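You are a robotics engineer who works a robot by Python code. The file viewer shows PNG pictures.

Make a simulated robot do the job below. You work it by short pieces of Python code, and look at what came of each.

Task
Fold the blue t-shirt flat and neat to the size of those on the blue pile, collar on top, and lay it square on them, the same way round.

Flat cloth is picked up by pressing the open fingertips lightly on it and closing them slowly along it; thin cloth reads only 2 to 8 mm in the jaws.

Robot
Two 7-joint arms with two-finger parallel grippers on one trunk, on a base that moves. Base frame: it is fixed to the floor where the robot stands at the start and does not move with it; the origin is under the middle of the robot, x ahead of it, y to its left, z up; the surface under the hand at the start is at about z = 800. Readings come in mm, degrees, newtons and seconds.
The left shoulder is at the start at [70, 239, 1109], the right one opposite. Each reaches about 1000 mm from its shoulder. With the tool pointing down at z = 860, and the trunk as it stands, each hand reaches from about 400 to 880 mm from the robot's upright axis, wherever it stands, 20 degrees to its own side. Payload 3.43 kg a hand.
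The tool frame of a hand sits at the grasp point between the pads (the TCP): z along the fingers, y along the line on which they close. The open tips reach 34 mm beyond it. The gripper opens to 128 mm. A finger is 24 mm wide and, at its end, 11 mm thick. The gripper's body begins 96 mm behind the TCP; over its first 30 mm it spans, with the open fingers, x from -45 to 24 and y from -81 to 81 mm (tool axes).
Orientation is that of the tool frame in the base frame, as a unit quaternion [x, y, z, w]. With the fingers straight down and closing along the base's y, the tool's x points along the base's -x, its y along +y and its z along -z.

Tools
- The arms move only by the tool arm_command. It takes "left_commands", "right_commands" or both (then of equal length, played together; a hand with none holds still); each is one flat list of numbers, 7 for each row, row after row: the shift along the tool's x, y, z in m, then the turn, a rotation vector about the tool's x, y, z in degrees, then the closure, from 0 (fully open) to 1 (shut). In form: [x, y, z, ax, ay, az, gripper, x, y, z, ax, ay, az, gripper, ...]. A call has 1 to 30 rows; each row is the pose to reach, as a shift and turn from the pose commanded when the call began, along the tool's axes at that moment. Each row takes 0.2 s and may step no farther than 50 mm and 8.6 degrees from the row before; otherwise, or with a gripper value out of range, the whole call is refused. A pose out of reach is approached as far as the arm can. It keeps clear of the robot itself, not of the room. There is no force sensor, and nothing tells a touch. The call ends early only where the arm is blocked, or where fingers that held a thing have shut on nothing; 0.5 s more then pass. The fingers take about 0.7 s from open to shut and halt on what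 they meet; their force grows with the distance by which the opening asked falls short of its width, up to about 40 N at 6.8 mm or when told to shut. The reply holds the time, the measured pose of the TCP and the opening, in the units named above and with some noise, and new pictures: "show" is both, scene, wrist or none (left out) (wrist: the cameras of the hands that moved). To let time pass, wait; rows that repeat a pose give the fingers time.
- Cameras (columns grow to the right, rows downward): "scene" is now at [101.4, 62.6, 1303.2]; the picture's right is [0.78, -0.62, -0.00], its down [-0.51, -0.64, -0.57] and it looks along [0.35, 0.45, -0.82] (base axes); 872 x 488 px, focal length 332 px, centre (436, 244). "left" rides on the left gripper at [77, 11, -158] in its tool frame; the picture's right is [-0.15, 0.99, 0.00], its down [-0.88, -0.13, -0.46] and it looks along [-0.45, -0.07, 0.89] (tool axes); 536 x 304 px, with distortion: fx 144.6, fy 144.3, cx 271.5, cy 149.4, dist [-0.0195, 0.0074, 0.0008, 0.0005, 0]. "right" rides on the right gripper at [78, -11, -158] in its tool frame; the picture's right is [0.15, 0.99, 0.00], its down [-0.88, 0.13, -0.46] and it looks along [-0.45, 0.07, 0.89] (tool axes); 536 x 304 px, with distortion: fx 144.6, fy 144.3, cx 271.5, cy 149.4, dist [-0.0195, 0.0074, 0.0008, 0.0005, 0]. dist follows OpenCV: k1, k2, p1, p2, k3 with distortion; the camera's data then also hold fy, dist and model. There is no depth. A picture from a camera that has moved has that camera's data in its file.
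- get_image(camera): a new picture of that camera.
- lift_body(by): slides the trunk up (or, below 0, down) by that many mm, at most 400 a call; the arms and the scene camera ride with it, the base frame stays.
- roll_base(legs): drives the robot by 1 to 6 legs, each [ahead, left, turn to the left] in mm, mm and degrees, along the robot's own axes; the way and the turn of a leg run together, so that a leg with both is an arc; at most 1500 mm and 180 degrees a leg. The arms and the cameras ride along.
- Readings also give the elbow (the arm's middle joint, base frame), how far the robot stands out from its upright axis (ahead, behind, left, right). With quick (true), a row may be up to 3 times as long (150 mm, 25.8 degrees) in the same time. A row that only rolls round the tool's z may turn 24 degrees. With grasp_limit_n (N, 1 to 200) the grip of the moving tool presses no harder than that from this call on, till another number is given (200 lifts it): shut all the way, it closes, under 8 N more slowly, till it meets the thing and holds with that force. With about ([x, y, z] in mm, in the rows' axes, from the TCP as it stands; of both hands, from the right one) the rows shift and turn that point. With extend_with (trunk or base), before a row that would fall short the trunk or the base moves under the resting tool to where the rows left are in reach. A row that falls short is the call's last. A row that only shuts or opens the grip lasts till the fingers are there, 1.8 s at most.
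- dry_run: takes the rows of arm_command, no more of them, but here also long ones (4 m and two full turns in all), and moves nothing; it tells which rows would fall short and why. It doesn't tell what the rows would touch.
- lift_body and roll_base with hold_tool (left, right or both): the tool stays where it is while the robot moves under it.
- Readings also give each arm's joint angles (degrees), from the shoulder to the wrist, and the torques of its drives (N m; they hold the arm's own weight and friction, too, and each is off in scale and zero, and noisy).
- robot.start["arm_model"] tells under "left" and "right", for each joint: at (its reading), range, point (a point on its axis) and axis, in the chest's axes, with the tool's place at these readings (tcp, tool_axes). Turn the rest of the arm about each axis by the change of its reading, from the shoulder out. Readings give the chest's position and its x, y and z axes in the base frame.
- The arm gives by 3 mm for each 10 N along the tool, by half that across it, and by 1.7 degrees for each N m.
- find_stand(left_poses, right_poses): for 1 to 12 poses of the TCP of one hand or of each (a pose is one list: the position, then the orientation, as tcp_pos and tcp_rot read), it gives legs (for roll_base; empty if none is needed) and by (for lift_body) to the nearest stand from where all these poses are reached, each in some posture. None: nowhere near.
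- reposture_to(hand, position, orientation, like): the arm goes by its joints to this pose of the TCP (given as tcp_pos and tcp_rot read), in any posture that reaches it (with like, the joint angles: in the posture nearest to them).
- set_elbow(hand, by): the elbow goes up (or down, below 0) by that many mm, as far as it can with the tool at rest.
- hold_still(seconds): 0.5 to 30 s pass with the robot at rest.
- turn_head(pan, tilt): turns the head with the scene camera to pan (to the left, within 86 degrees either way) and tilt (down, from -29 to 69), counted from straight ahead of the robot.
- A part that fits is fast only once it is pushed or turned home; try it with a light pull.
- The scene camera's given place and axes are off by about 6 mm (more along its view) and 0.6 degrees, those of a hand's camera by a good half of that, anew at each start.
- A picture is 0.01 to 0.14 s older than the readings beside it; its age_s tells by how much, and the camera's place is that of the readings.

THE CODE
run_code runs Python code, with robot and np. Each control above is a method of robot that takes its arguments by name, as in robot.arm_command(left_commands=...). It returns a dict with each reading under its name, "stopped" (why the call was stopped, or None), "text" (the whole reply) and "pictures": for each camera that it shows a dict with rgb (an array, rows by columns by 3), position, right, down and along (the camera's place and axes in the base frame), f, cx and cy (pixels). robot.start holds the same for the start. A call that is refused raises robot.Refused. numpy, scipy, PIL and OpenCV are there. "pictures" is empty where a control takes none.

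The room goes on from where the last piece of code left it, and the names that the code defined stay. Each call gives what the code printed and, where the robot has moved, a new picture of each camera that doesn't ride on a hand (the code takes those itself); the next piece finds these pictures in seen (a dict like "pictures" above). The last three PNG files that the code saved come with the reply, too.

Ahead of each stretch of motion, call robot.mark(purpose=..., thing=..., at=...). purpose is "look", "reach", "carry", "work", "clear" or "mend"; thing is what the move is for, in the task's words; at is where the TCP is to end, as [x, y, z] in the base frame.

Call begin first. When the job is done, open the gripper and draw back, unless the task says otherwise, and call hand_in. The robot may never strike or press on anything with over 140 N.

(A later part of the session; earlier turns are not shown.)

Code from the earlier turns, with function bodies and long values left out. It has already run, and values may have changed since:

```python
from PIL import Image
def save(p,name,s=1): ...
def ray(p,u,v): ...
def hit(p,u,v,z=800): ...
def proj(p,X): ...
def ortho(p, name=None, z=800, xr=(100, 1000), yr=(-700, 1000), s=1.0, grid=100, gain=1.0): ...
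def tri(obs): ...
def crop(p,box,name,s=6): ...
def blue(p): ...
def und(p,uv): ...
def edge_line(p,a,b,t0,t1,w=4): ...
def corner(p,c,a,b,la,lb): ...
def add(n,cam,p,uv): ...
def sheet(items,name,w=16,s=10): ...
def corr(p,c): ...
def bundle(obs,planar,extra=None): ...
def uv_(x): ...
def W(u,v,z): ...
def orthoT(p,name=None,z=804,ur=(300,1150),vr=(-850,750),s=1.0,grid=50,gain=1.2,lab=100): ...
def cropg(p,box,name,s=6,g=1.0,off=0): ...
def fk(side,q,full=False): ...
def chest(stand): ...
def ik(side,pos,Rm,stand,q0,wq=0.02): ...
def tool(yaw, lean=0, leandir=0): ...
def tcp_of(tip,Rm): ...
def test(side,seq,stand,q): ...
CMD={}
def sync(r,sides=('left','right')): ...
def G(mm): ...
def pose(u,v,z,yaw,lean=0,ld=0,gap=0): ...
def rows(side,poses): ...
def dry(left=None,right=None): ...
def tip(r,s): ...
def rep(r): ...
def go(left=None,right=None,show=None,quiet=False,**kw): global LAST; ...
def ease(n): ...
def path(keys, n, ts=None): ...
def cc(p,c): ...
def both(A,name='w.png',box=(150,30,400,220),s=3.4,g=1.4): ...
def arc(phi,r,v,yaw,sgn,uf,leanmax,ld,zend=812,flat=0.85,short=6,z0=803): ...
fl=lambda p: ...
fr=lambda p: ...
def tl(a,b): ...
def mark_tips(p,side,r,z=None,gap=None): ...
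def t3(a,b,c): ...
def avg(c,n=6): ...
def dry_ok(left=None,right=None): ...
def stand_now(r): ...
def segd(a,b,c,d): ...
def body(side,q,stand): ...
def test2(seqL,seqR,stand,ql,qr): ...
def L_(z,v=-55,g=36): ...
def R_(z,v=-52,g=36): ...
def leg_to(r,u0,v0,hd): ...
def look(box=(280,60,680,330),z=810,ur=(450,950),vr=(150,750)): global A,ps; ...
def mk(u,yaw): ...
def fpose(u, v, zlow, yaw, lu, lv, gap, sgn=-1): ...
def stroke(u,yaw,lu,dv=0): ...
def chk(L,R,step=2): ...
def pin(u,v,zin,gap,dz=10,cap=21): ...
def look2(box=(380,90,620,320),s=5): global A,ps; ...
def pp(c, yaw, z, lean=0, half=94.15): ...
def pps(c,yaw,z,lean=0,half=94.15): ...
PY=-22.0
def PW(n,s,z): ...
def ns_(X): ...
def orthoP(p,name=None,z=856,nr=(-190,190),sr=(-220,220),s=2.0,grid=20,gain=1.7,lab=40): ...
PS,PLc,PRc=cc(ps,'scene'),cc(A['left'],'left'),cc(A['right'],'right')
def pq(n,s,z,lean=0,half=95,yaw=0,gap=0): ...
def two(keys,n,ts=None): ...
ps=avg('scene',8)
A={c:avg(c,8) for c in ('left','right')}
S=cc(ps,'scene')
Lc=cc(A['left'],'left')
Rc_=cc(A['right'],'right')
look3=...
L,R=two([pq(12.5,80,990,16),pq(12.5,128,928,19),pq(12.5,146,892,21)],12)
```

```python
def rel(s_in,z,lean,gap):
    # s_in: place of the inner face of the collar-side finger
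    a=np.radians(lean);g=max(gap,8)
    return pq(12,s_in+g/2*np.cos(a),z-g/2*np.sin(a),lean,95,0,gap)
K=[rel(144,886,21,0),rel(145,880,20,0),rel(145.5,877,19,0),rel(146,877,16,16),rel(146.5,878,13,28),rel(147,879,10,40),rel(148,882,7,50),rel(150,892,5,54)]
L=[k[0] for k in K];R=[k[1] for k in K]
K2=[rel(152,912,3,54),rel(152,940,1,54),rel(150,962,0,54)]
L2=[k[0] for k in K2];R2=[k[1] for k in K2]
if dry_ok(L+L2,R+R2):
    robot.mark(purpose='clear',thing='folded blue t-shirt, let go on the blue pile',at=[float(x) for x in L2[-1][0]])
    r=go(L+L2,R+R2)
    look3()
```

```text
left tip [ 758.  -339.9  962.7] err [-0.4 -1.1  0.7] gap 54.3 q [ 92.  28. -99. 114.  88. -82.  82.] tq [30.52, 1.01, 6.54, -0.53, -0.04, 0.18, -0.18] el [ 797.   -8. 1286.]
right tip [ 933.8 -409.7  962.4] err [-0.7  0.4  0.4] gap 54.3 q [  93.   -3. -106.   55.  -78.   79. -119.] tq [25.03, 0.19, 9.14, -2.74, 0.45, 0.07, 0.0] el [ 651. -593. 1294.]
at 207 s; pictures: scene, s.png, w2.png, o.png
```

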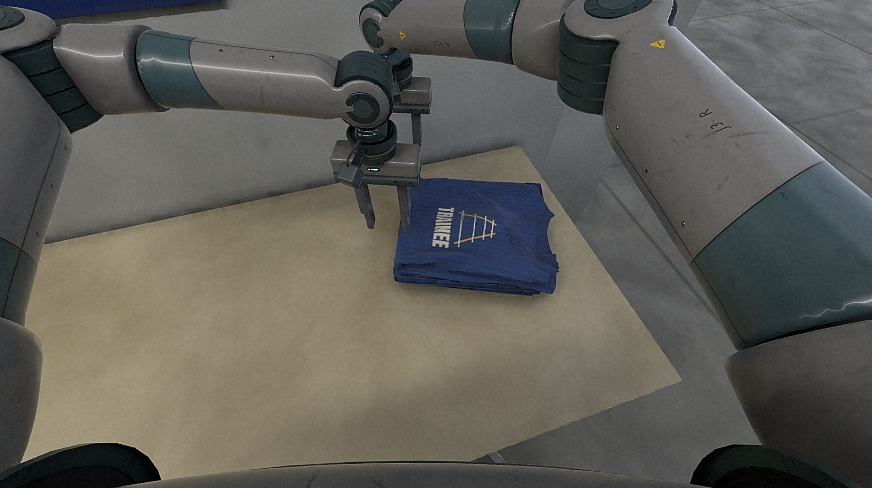

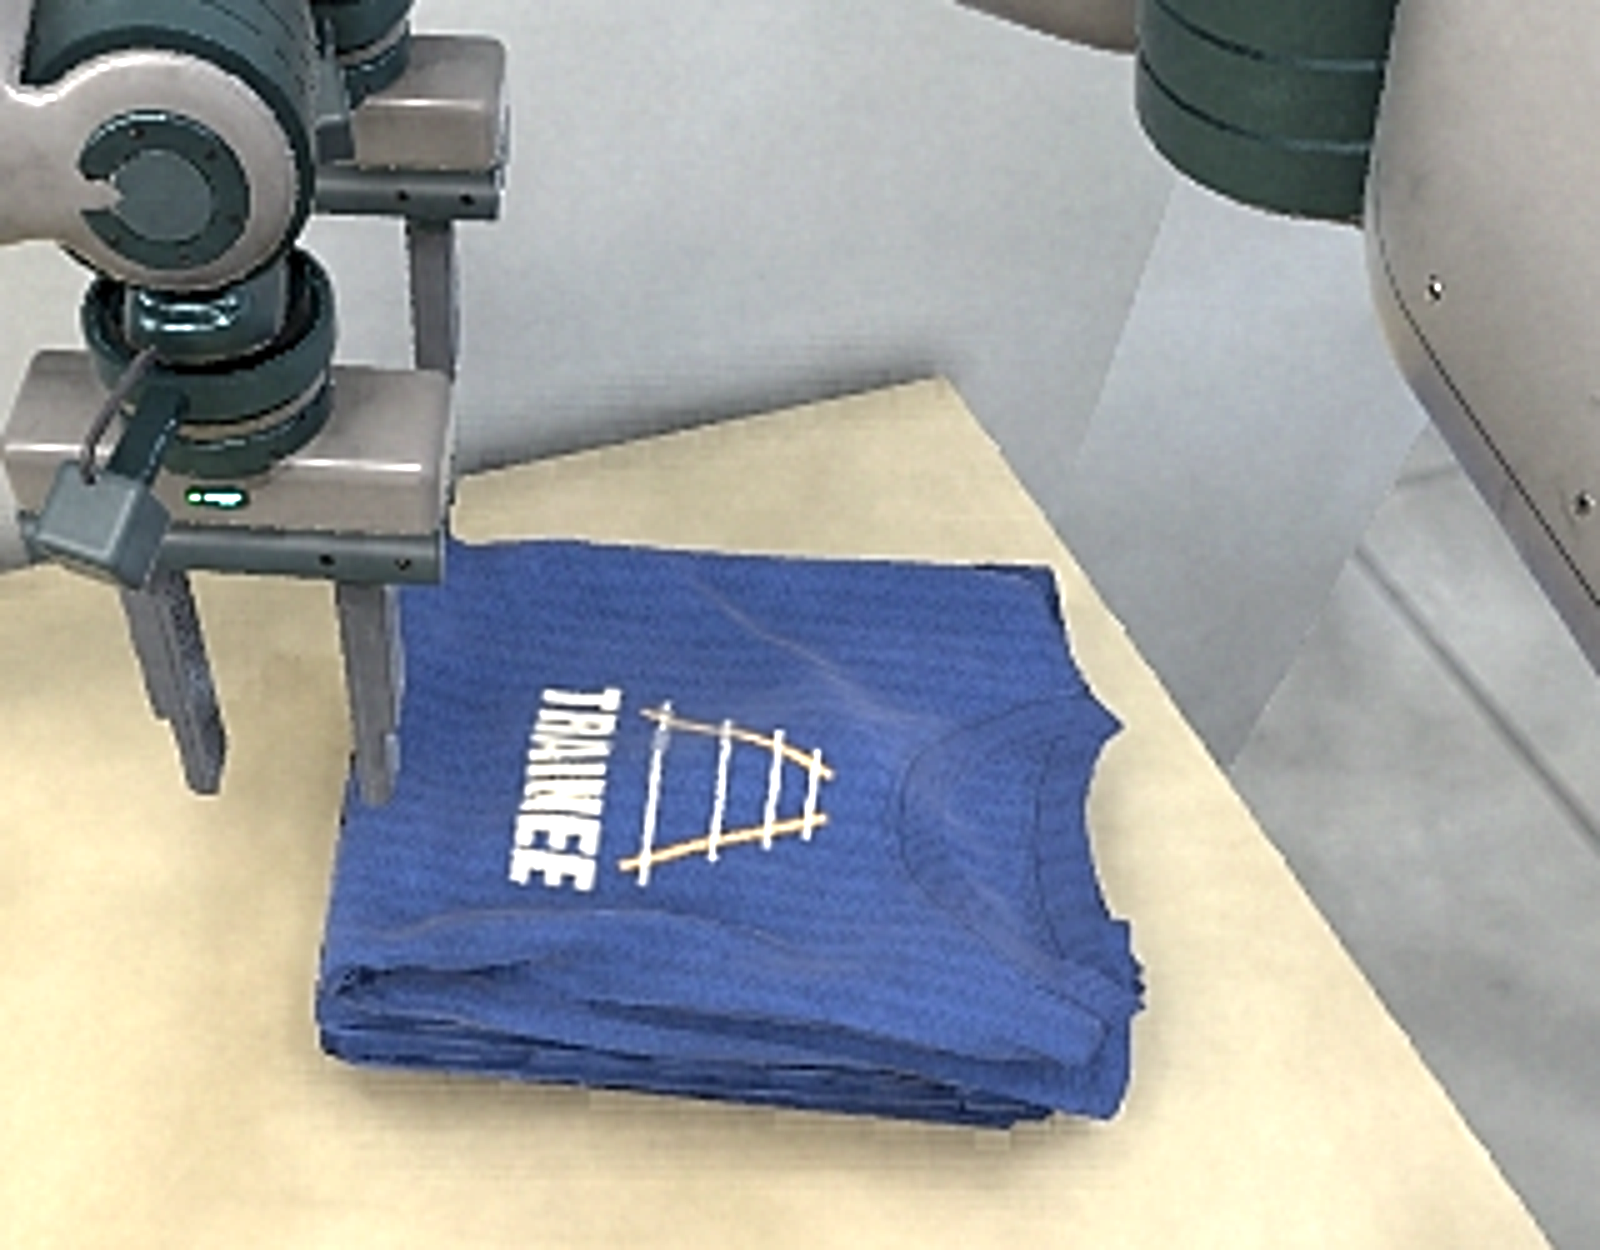

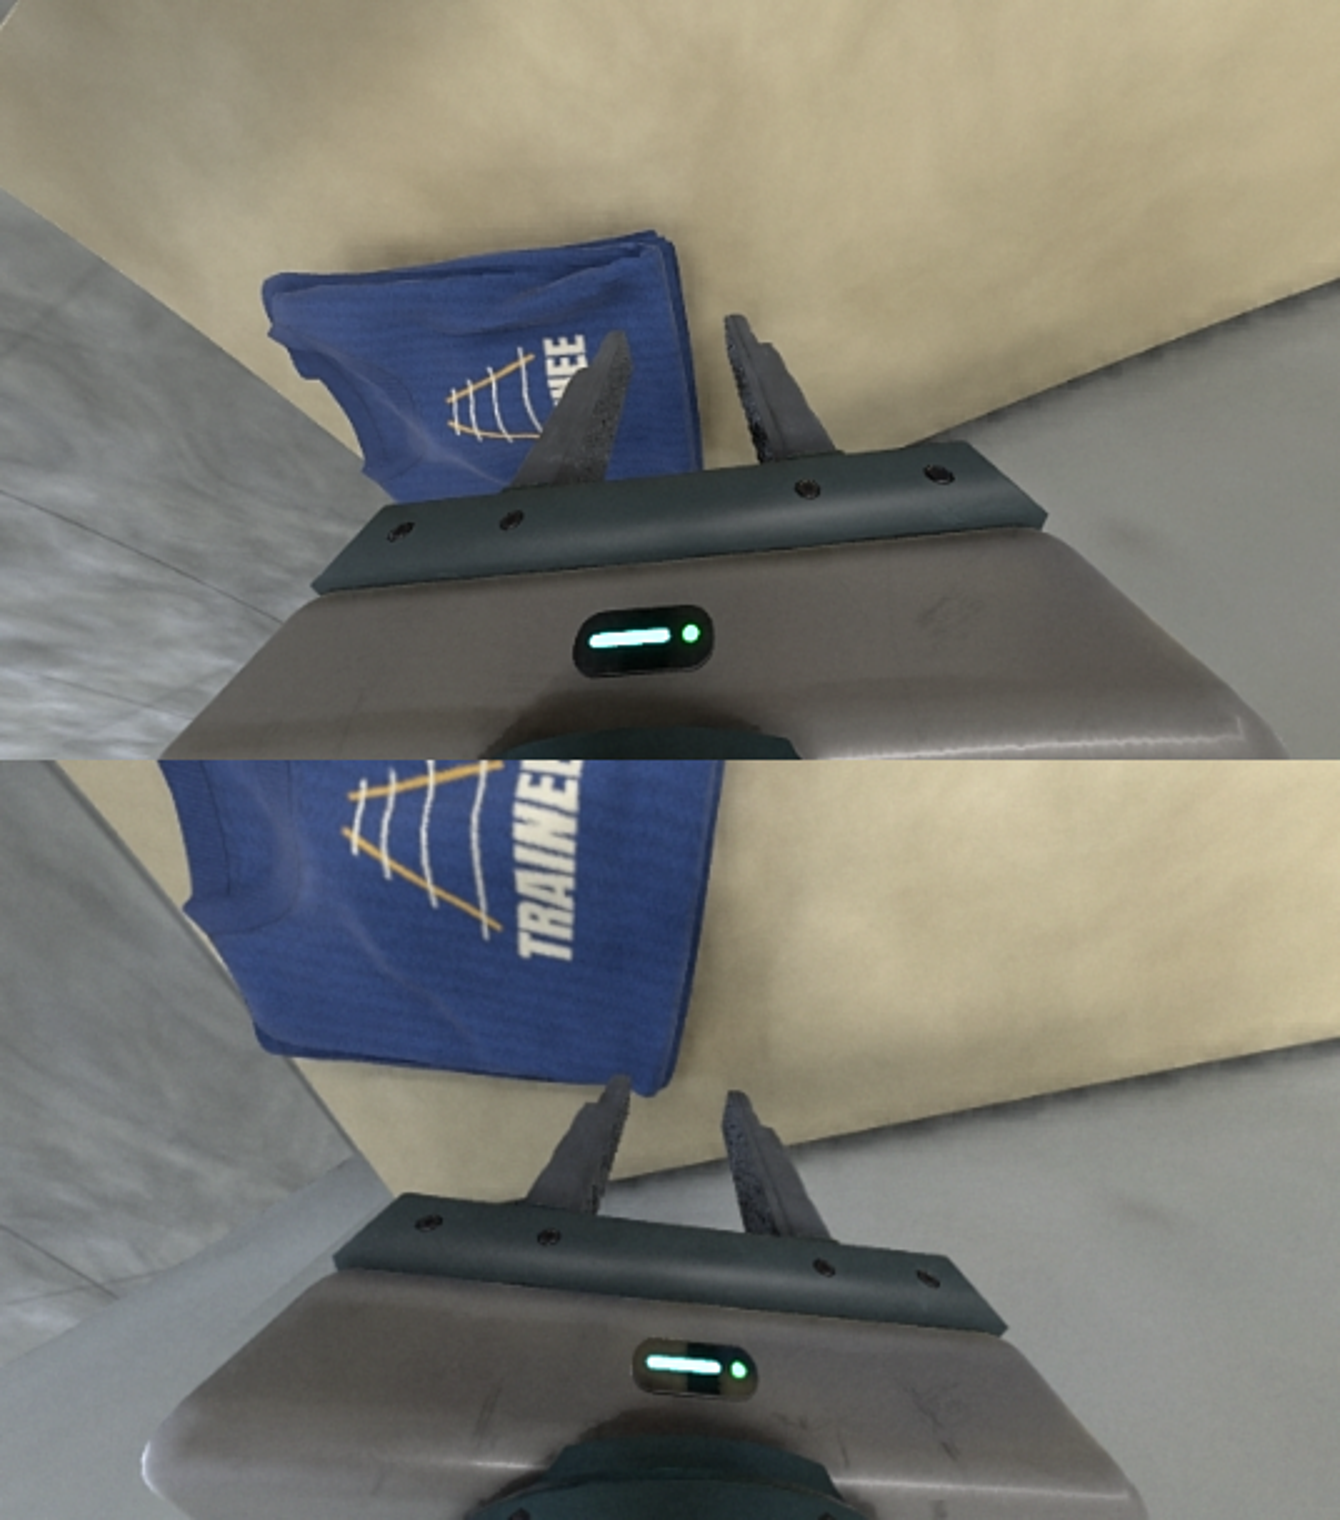

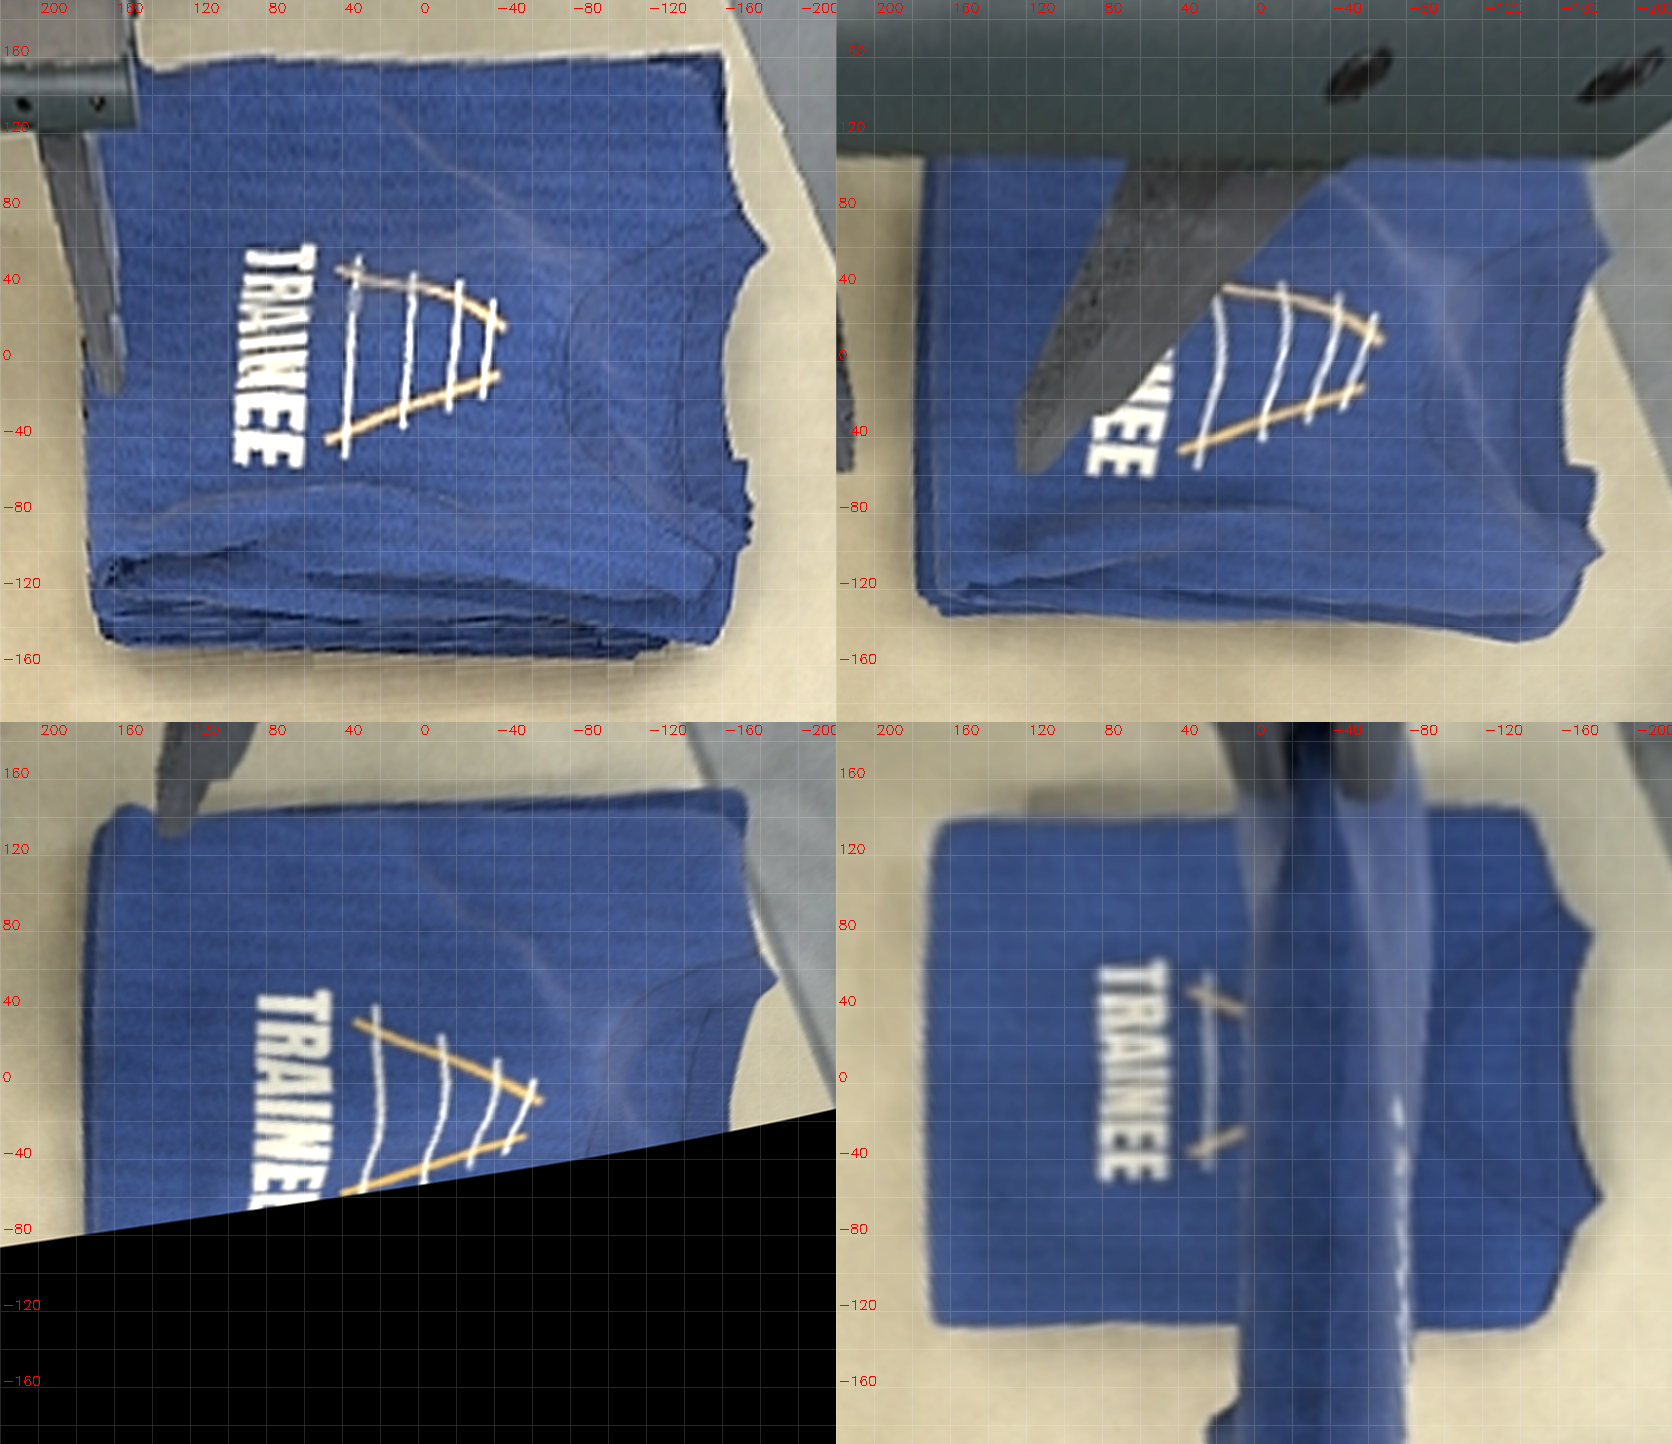

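```python
ps=avg('scene',10);A={c:avg(c,10) for c in ('left','right')}
S=cc(ps,'scene');Lc=cc(A['left'],'left');Rc_=cc(A['right'],'right')
def px(p,n,s,z=860): return (p,*proj(p,PW(n,s,z)))
# points read off the z=860 orthos: scene, left, right
pts={'rail far tip':[(18,-46),(11,-68),(-10,-66)],'rail near tip':[(-8,-42),(-14,-58),(-28,-57)],'rail far foot':[(48,43),None,(32,34)],'rail near foot':[(-42,49),(-47,40),(-58,41)],
 'rung2 far':[(47,2),(42,-14),(26,-13)],'rung3 far':[(42,-22),(36,-44),(13,-42)],'T corner':[(61,54),None,(48,46)],'far collar tip':[(59,-184),(55,-187),(54,-189)]}
for k,v in pts.items():
    X,e=tri([px(p,*q) for p,q in zip((S,Lc,Rc_),v) if q]);print(k,ns_(X).round(1),np.abs(e).max())
cropg(ps,(380,165,580,305),'s.png',8,2.3)
a=cropg(A['left'],(95,80,295,210),None,7,2.0);b=cropg(A['right'],(95,0,295,140),None,7,2.0)
Image.fromarray(np.vstack([a,b])).save('w2.png')
```

```text
rail far tip [ -6.4 -41.3 890.9] 0.5
rail near tip [-24.4 -39.3 882.3] 0.7
rail far foot [ 31.5  43.1 879.7] 0.2
rail near foot [-53.4  48.6 876.8] 0.4
rung2 far [ 25.5   3.4 885.5] 0.6
rung3 far [ 14.4 -18.2 893.2] 0.5
T corner [ 46.5  53.5 877.1] 0.4
far collar tip [  53.1 -181.8  865.3] 0.6
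at 207 s; pictures: s.png, w2.png
```

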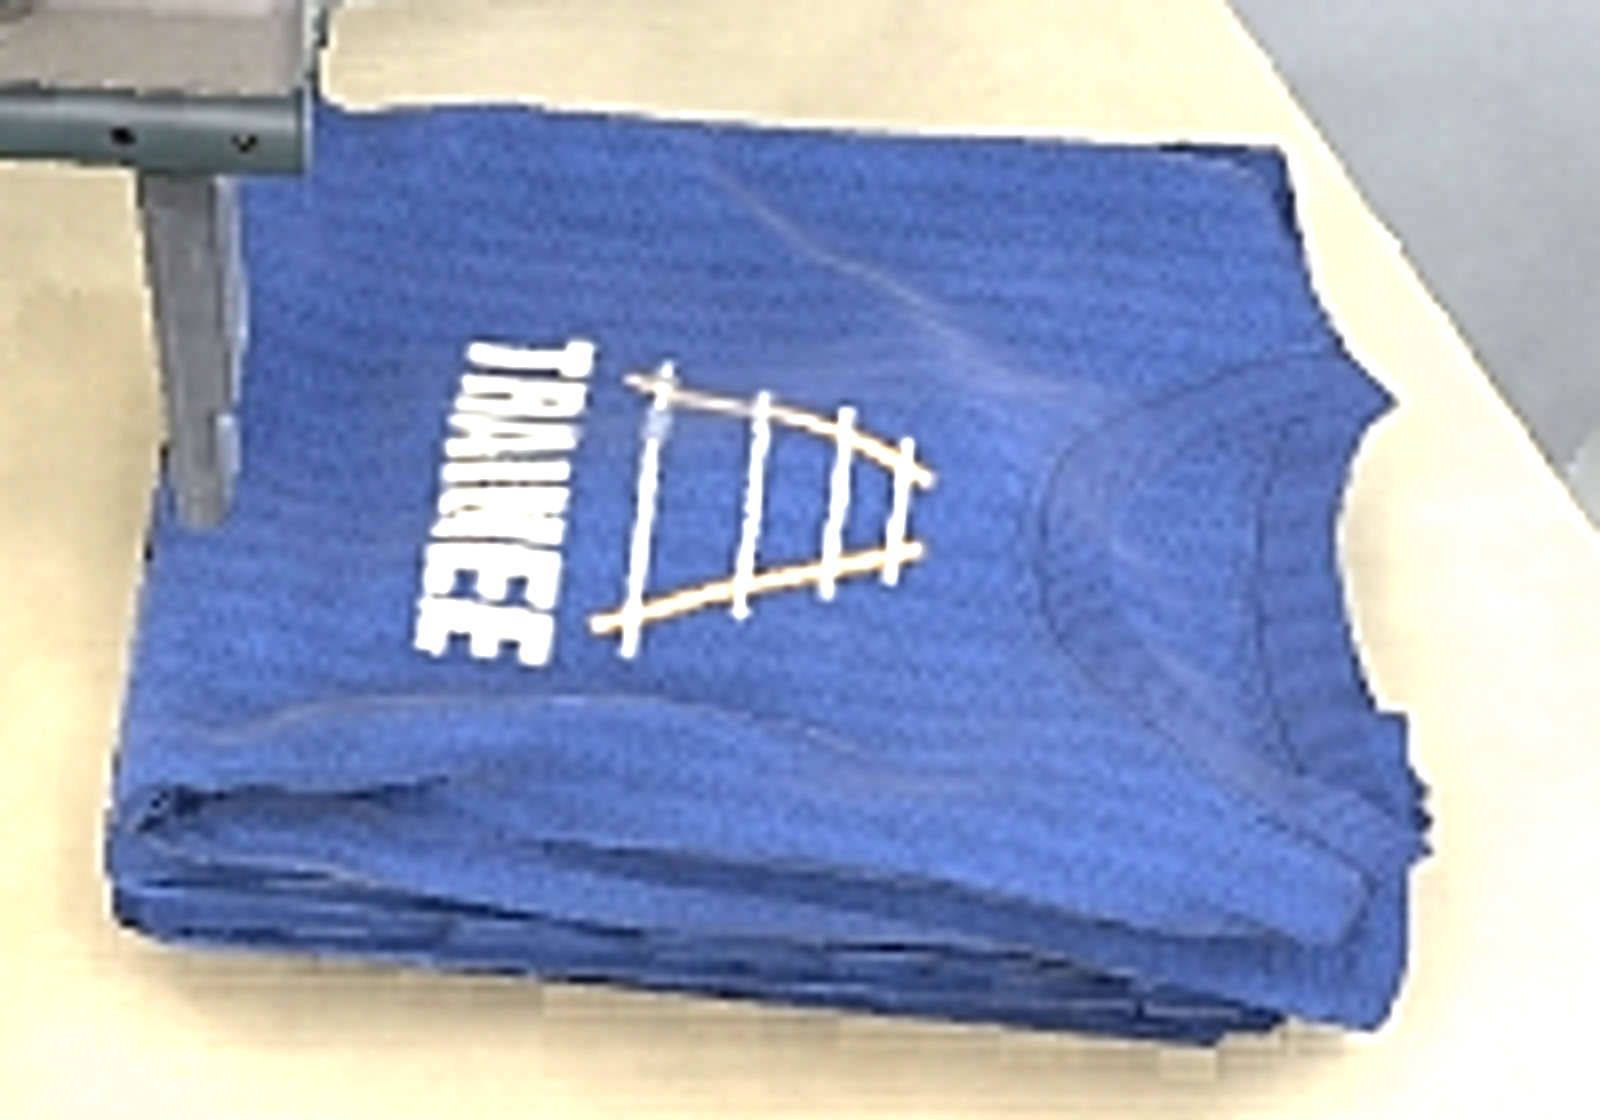

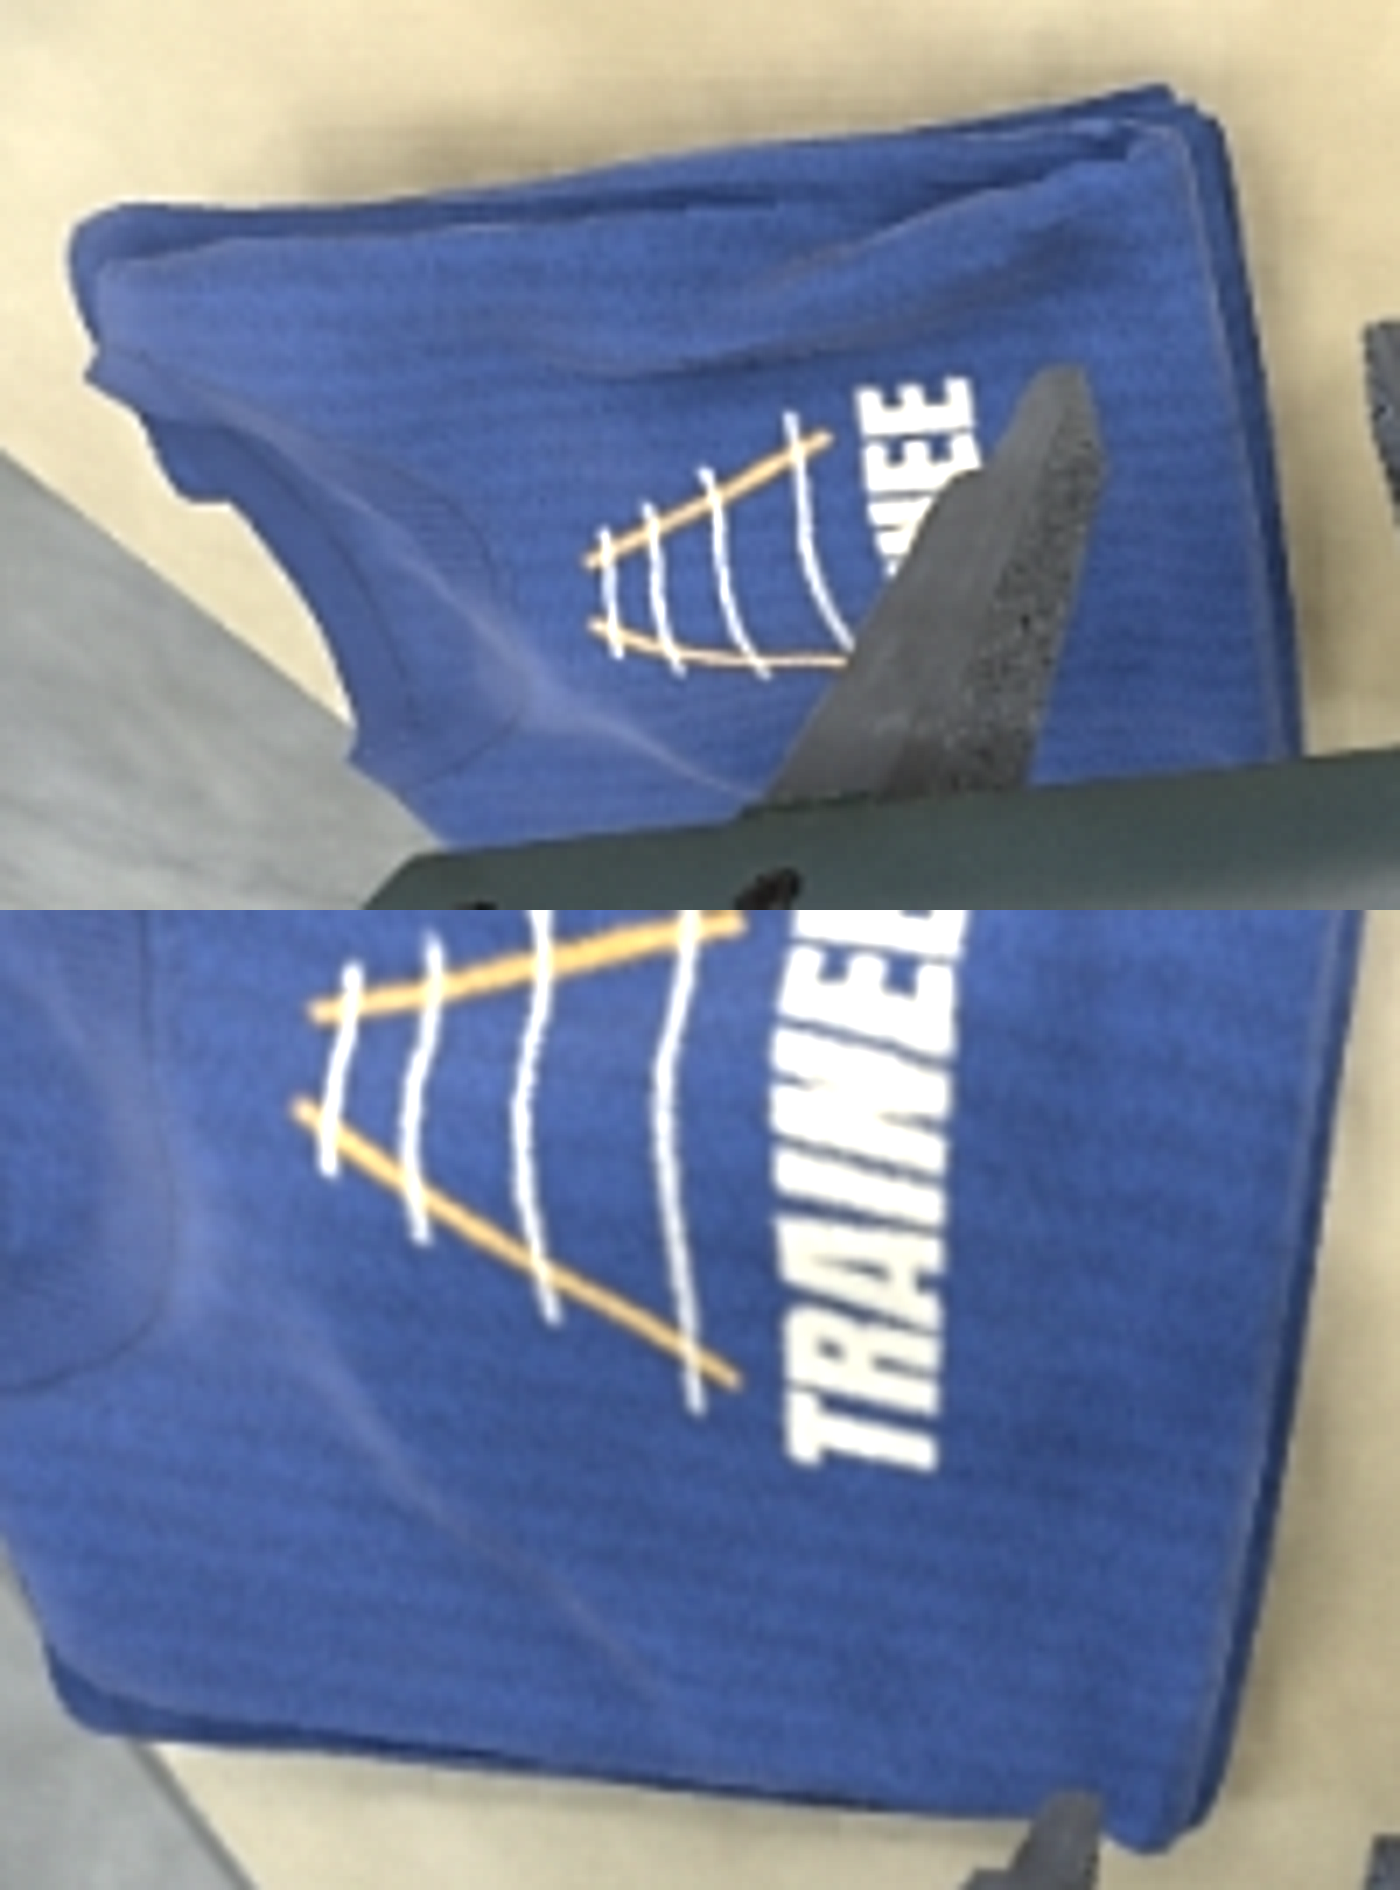

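```python
def hp(n,s,z,gap,yaw=0,lean=0,ld=0):
    c=uv_(PW(n,s,0));return pose(c[0],c[1],z,PY+yaw,lean,ld,gap)
L=path([CMD['left'],hp(-85,100,930,54),hp(-86,72,900,54),hp(-86,70,884,54),hp(-86,70,871.5,54)],10,ts=[0,0.42,0.7,0.85,1])
L+=[hp(-86,70,871,54),hp(-86,70,877,54),hp(-84,68,892,54)]
L+=[hp(-72,58,910,54),hp(-48,38,920,54),hp(-20,14,921,54),hp(0,-2,915,54),hp(7,-8,903,54),hp(8,-9,892,54),hp(8,-9,883,54),hp(8,-9,877,54),hp(8,-9,875.5,54),hp(8,-9,875.5,54)]
L+=[hp(8,-9,881,54),hp(8,-9,895,54),hp(4,-2,918,56),hp(-8,18,946,58),hp(-28,48,972,60),hp(-48,76,990,60)]
R=path([CMD['right'],hp(105,60,1005,54),hp(80,-150,1035,54),hp(-30,-330,1050,54)],18)
R+= [R[-1]]*(len(L)-len(R))
print(len(L),dry_ok(L,R));chk(L,R)
```

```text
29 True
[  91.   27. -100.  113.   87.  -81.   82.] 0 [  93.   -2. -106.   56.  -78.   79. -120.] 0 159 rcam [-113.  -13. -169.]
[  89.   22. -100.  111.   86.  -81.   85.] 0 [  96.    5. -106.   63.  -78.   79. -119.] 0 173 rcam [-113.  -19. -201.]
[  87.   17. -101.  108.   84.  -80.   87.] 0 [  98.   13. -106.   72.  -78.   80. -119.] 0 193 rcam [-112.  -41. -241.]
[  85.   14. -102.  105.   82.  -78.   88.] 0 [ 100.   22. -106.   79.  -78.   80. -120.] 0 205 rcam [-109.  -94. -281.]
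[  83.   14. -103.  104.   80.  -77.   87.] 0 [ 102.   31. -107.   85.  -79.   81. -123.] 0 241 rcam [-102. -172. -310.]
[  83.   14. -103.  104.   80.  -77.   87.] 0 [ 104.   40. -107.   91.  -80.   81. -126.] 0 283 rcam [ -84. -243. -323.]
[  85.   14. -102.  104.   82.  -78.   87.] 0 [ 106.   49. -108.   98.  -81.   83. -129.] 0 321 rcam [ -52. -304. -309.]
[  87.   10. -100.   96.   86.  -80.   83.] 0 [ 108.   57. -109.  104.  -82.   84. -131.] 0 322 rcam [  17. -327. -285.]
[ 86.   2. -99.  81.  87. -80.  75.] 0 [ 109.   64. -109.  108.  -83.   86. -133.] 0 315 rcam [  96. -325. -292.]
[  84.    1. -100.   78.   86.  -79.   73.] 0 [ 110.   66. -109.  110.  -83.   87. -134.] 0 323 rcam [ 116. -332. -316.]
[  83.    1. -100.   77.   85.  -78.   73.] 0 [ 110.   66. -109.  110.  -83.   87. -134.] 0 323 rcam [ 116. -332. -331.]
[  82.    1. -100.   77.   85.  -78.   73.] 0 [ 110.   66. -109.  110.  -83.   87. -134.] 0 323 rcam [ 116. -332. -332.]
[  84.    1. -100.   78.   86.  -79.   73.] 0 [ 110.   66. -109.  110.  -83.   87. -134.] 0 323 rcam [ 116. -332. -313.]
[ 88.   6. -98.  86.  89. -82.  76.] 0 [ 110.   66. -109.  110.  -83.   87. -134.] 0 349 rcam [ 100. -359. -262.]
[ 92.  15. -96. 101.  91. -84.  81.] 0 [ 110.   66. -109.  110.  -83.   87. -134.] 0 406 rcam [  60. -417. -218.]
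at 207 s; pictures: scene
```

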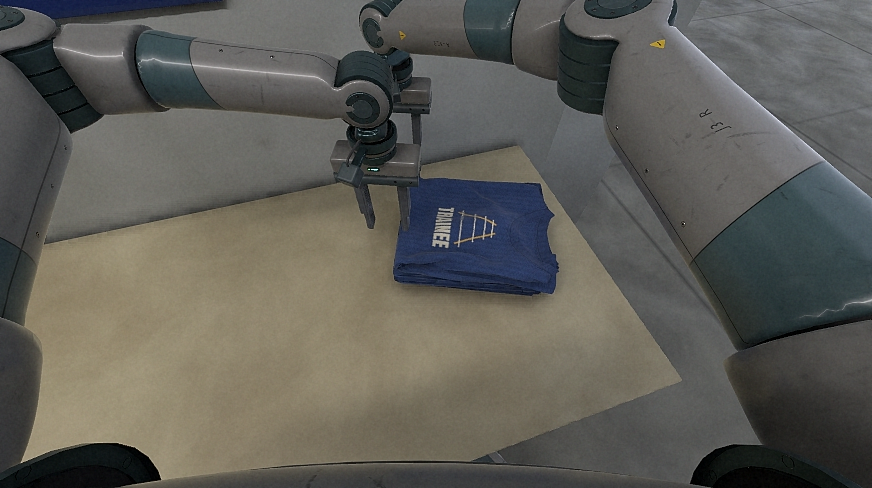

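```python
robot.mark(purpose='work',thing='pat the folded blue t-shirt flat on the pile',at=[float(x) for x in L[22][0]])
r=go(L[:22],R[:22])
robot.mark(purpose='clear',thing='folded blue t-shirt on the pile',at=[float(x) for x in L[-1][0]])
r=go(L[22:],None)
look3()
```

```text
left tip [ 771.8 -547.8  876. ] err [-1.2 -2.6  0.5] gap 54.0 q [  83.   -0. -101.   77.   86.  -78.   74.] tq [33.29, -0.27, 5.95, -0.78, -0.11, 0.17, -0.17] el [ 766. -215. 1222.]
right tip [ 617.9 -829.2 1049.2] err [ 0.3 -0.6 -0.8] gap 54.3 q [ 112.   67. -111.  110.  -83.   86. -134.] tq [12.07, -7.11, 11.94, -0.4, 0.51, 0.05, 0.2] el [ 294. -936. 1340.]
left tip [ 752.6 -446.1  990.1] err [-0.4 -0.6  0.1] gap 60.2 q [ 93.  14. -96. 101.  92. -84.  82.] tq [33.83, 1.52, 7.27, -0.95, 0.09, 0.13, -0.19] el [ 796. -110. 1295.]
right tip [ 618.4 -828.4 1049.6] err [ 0.8  0.2 -0.4] gap 54.3 q [ 112.   67. -111.  110.  -82.   86. -134.] tq [13.68, -7.12, 10.65, -0.64, 0.54, -0.05, 0.31] el [ 294. -935. 1340.]
at 216 s; pictures: scene, s.png, w2.png, o.png
```

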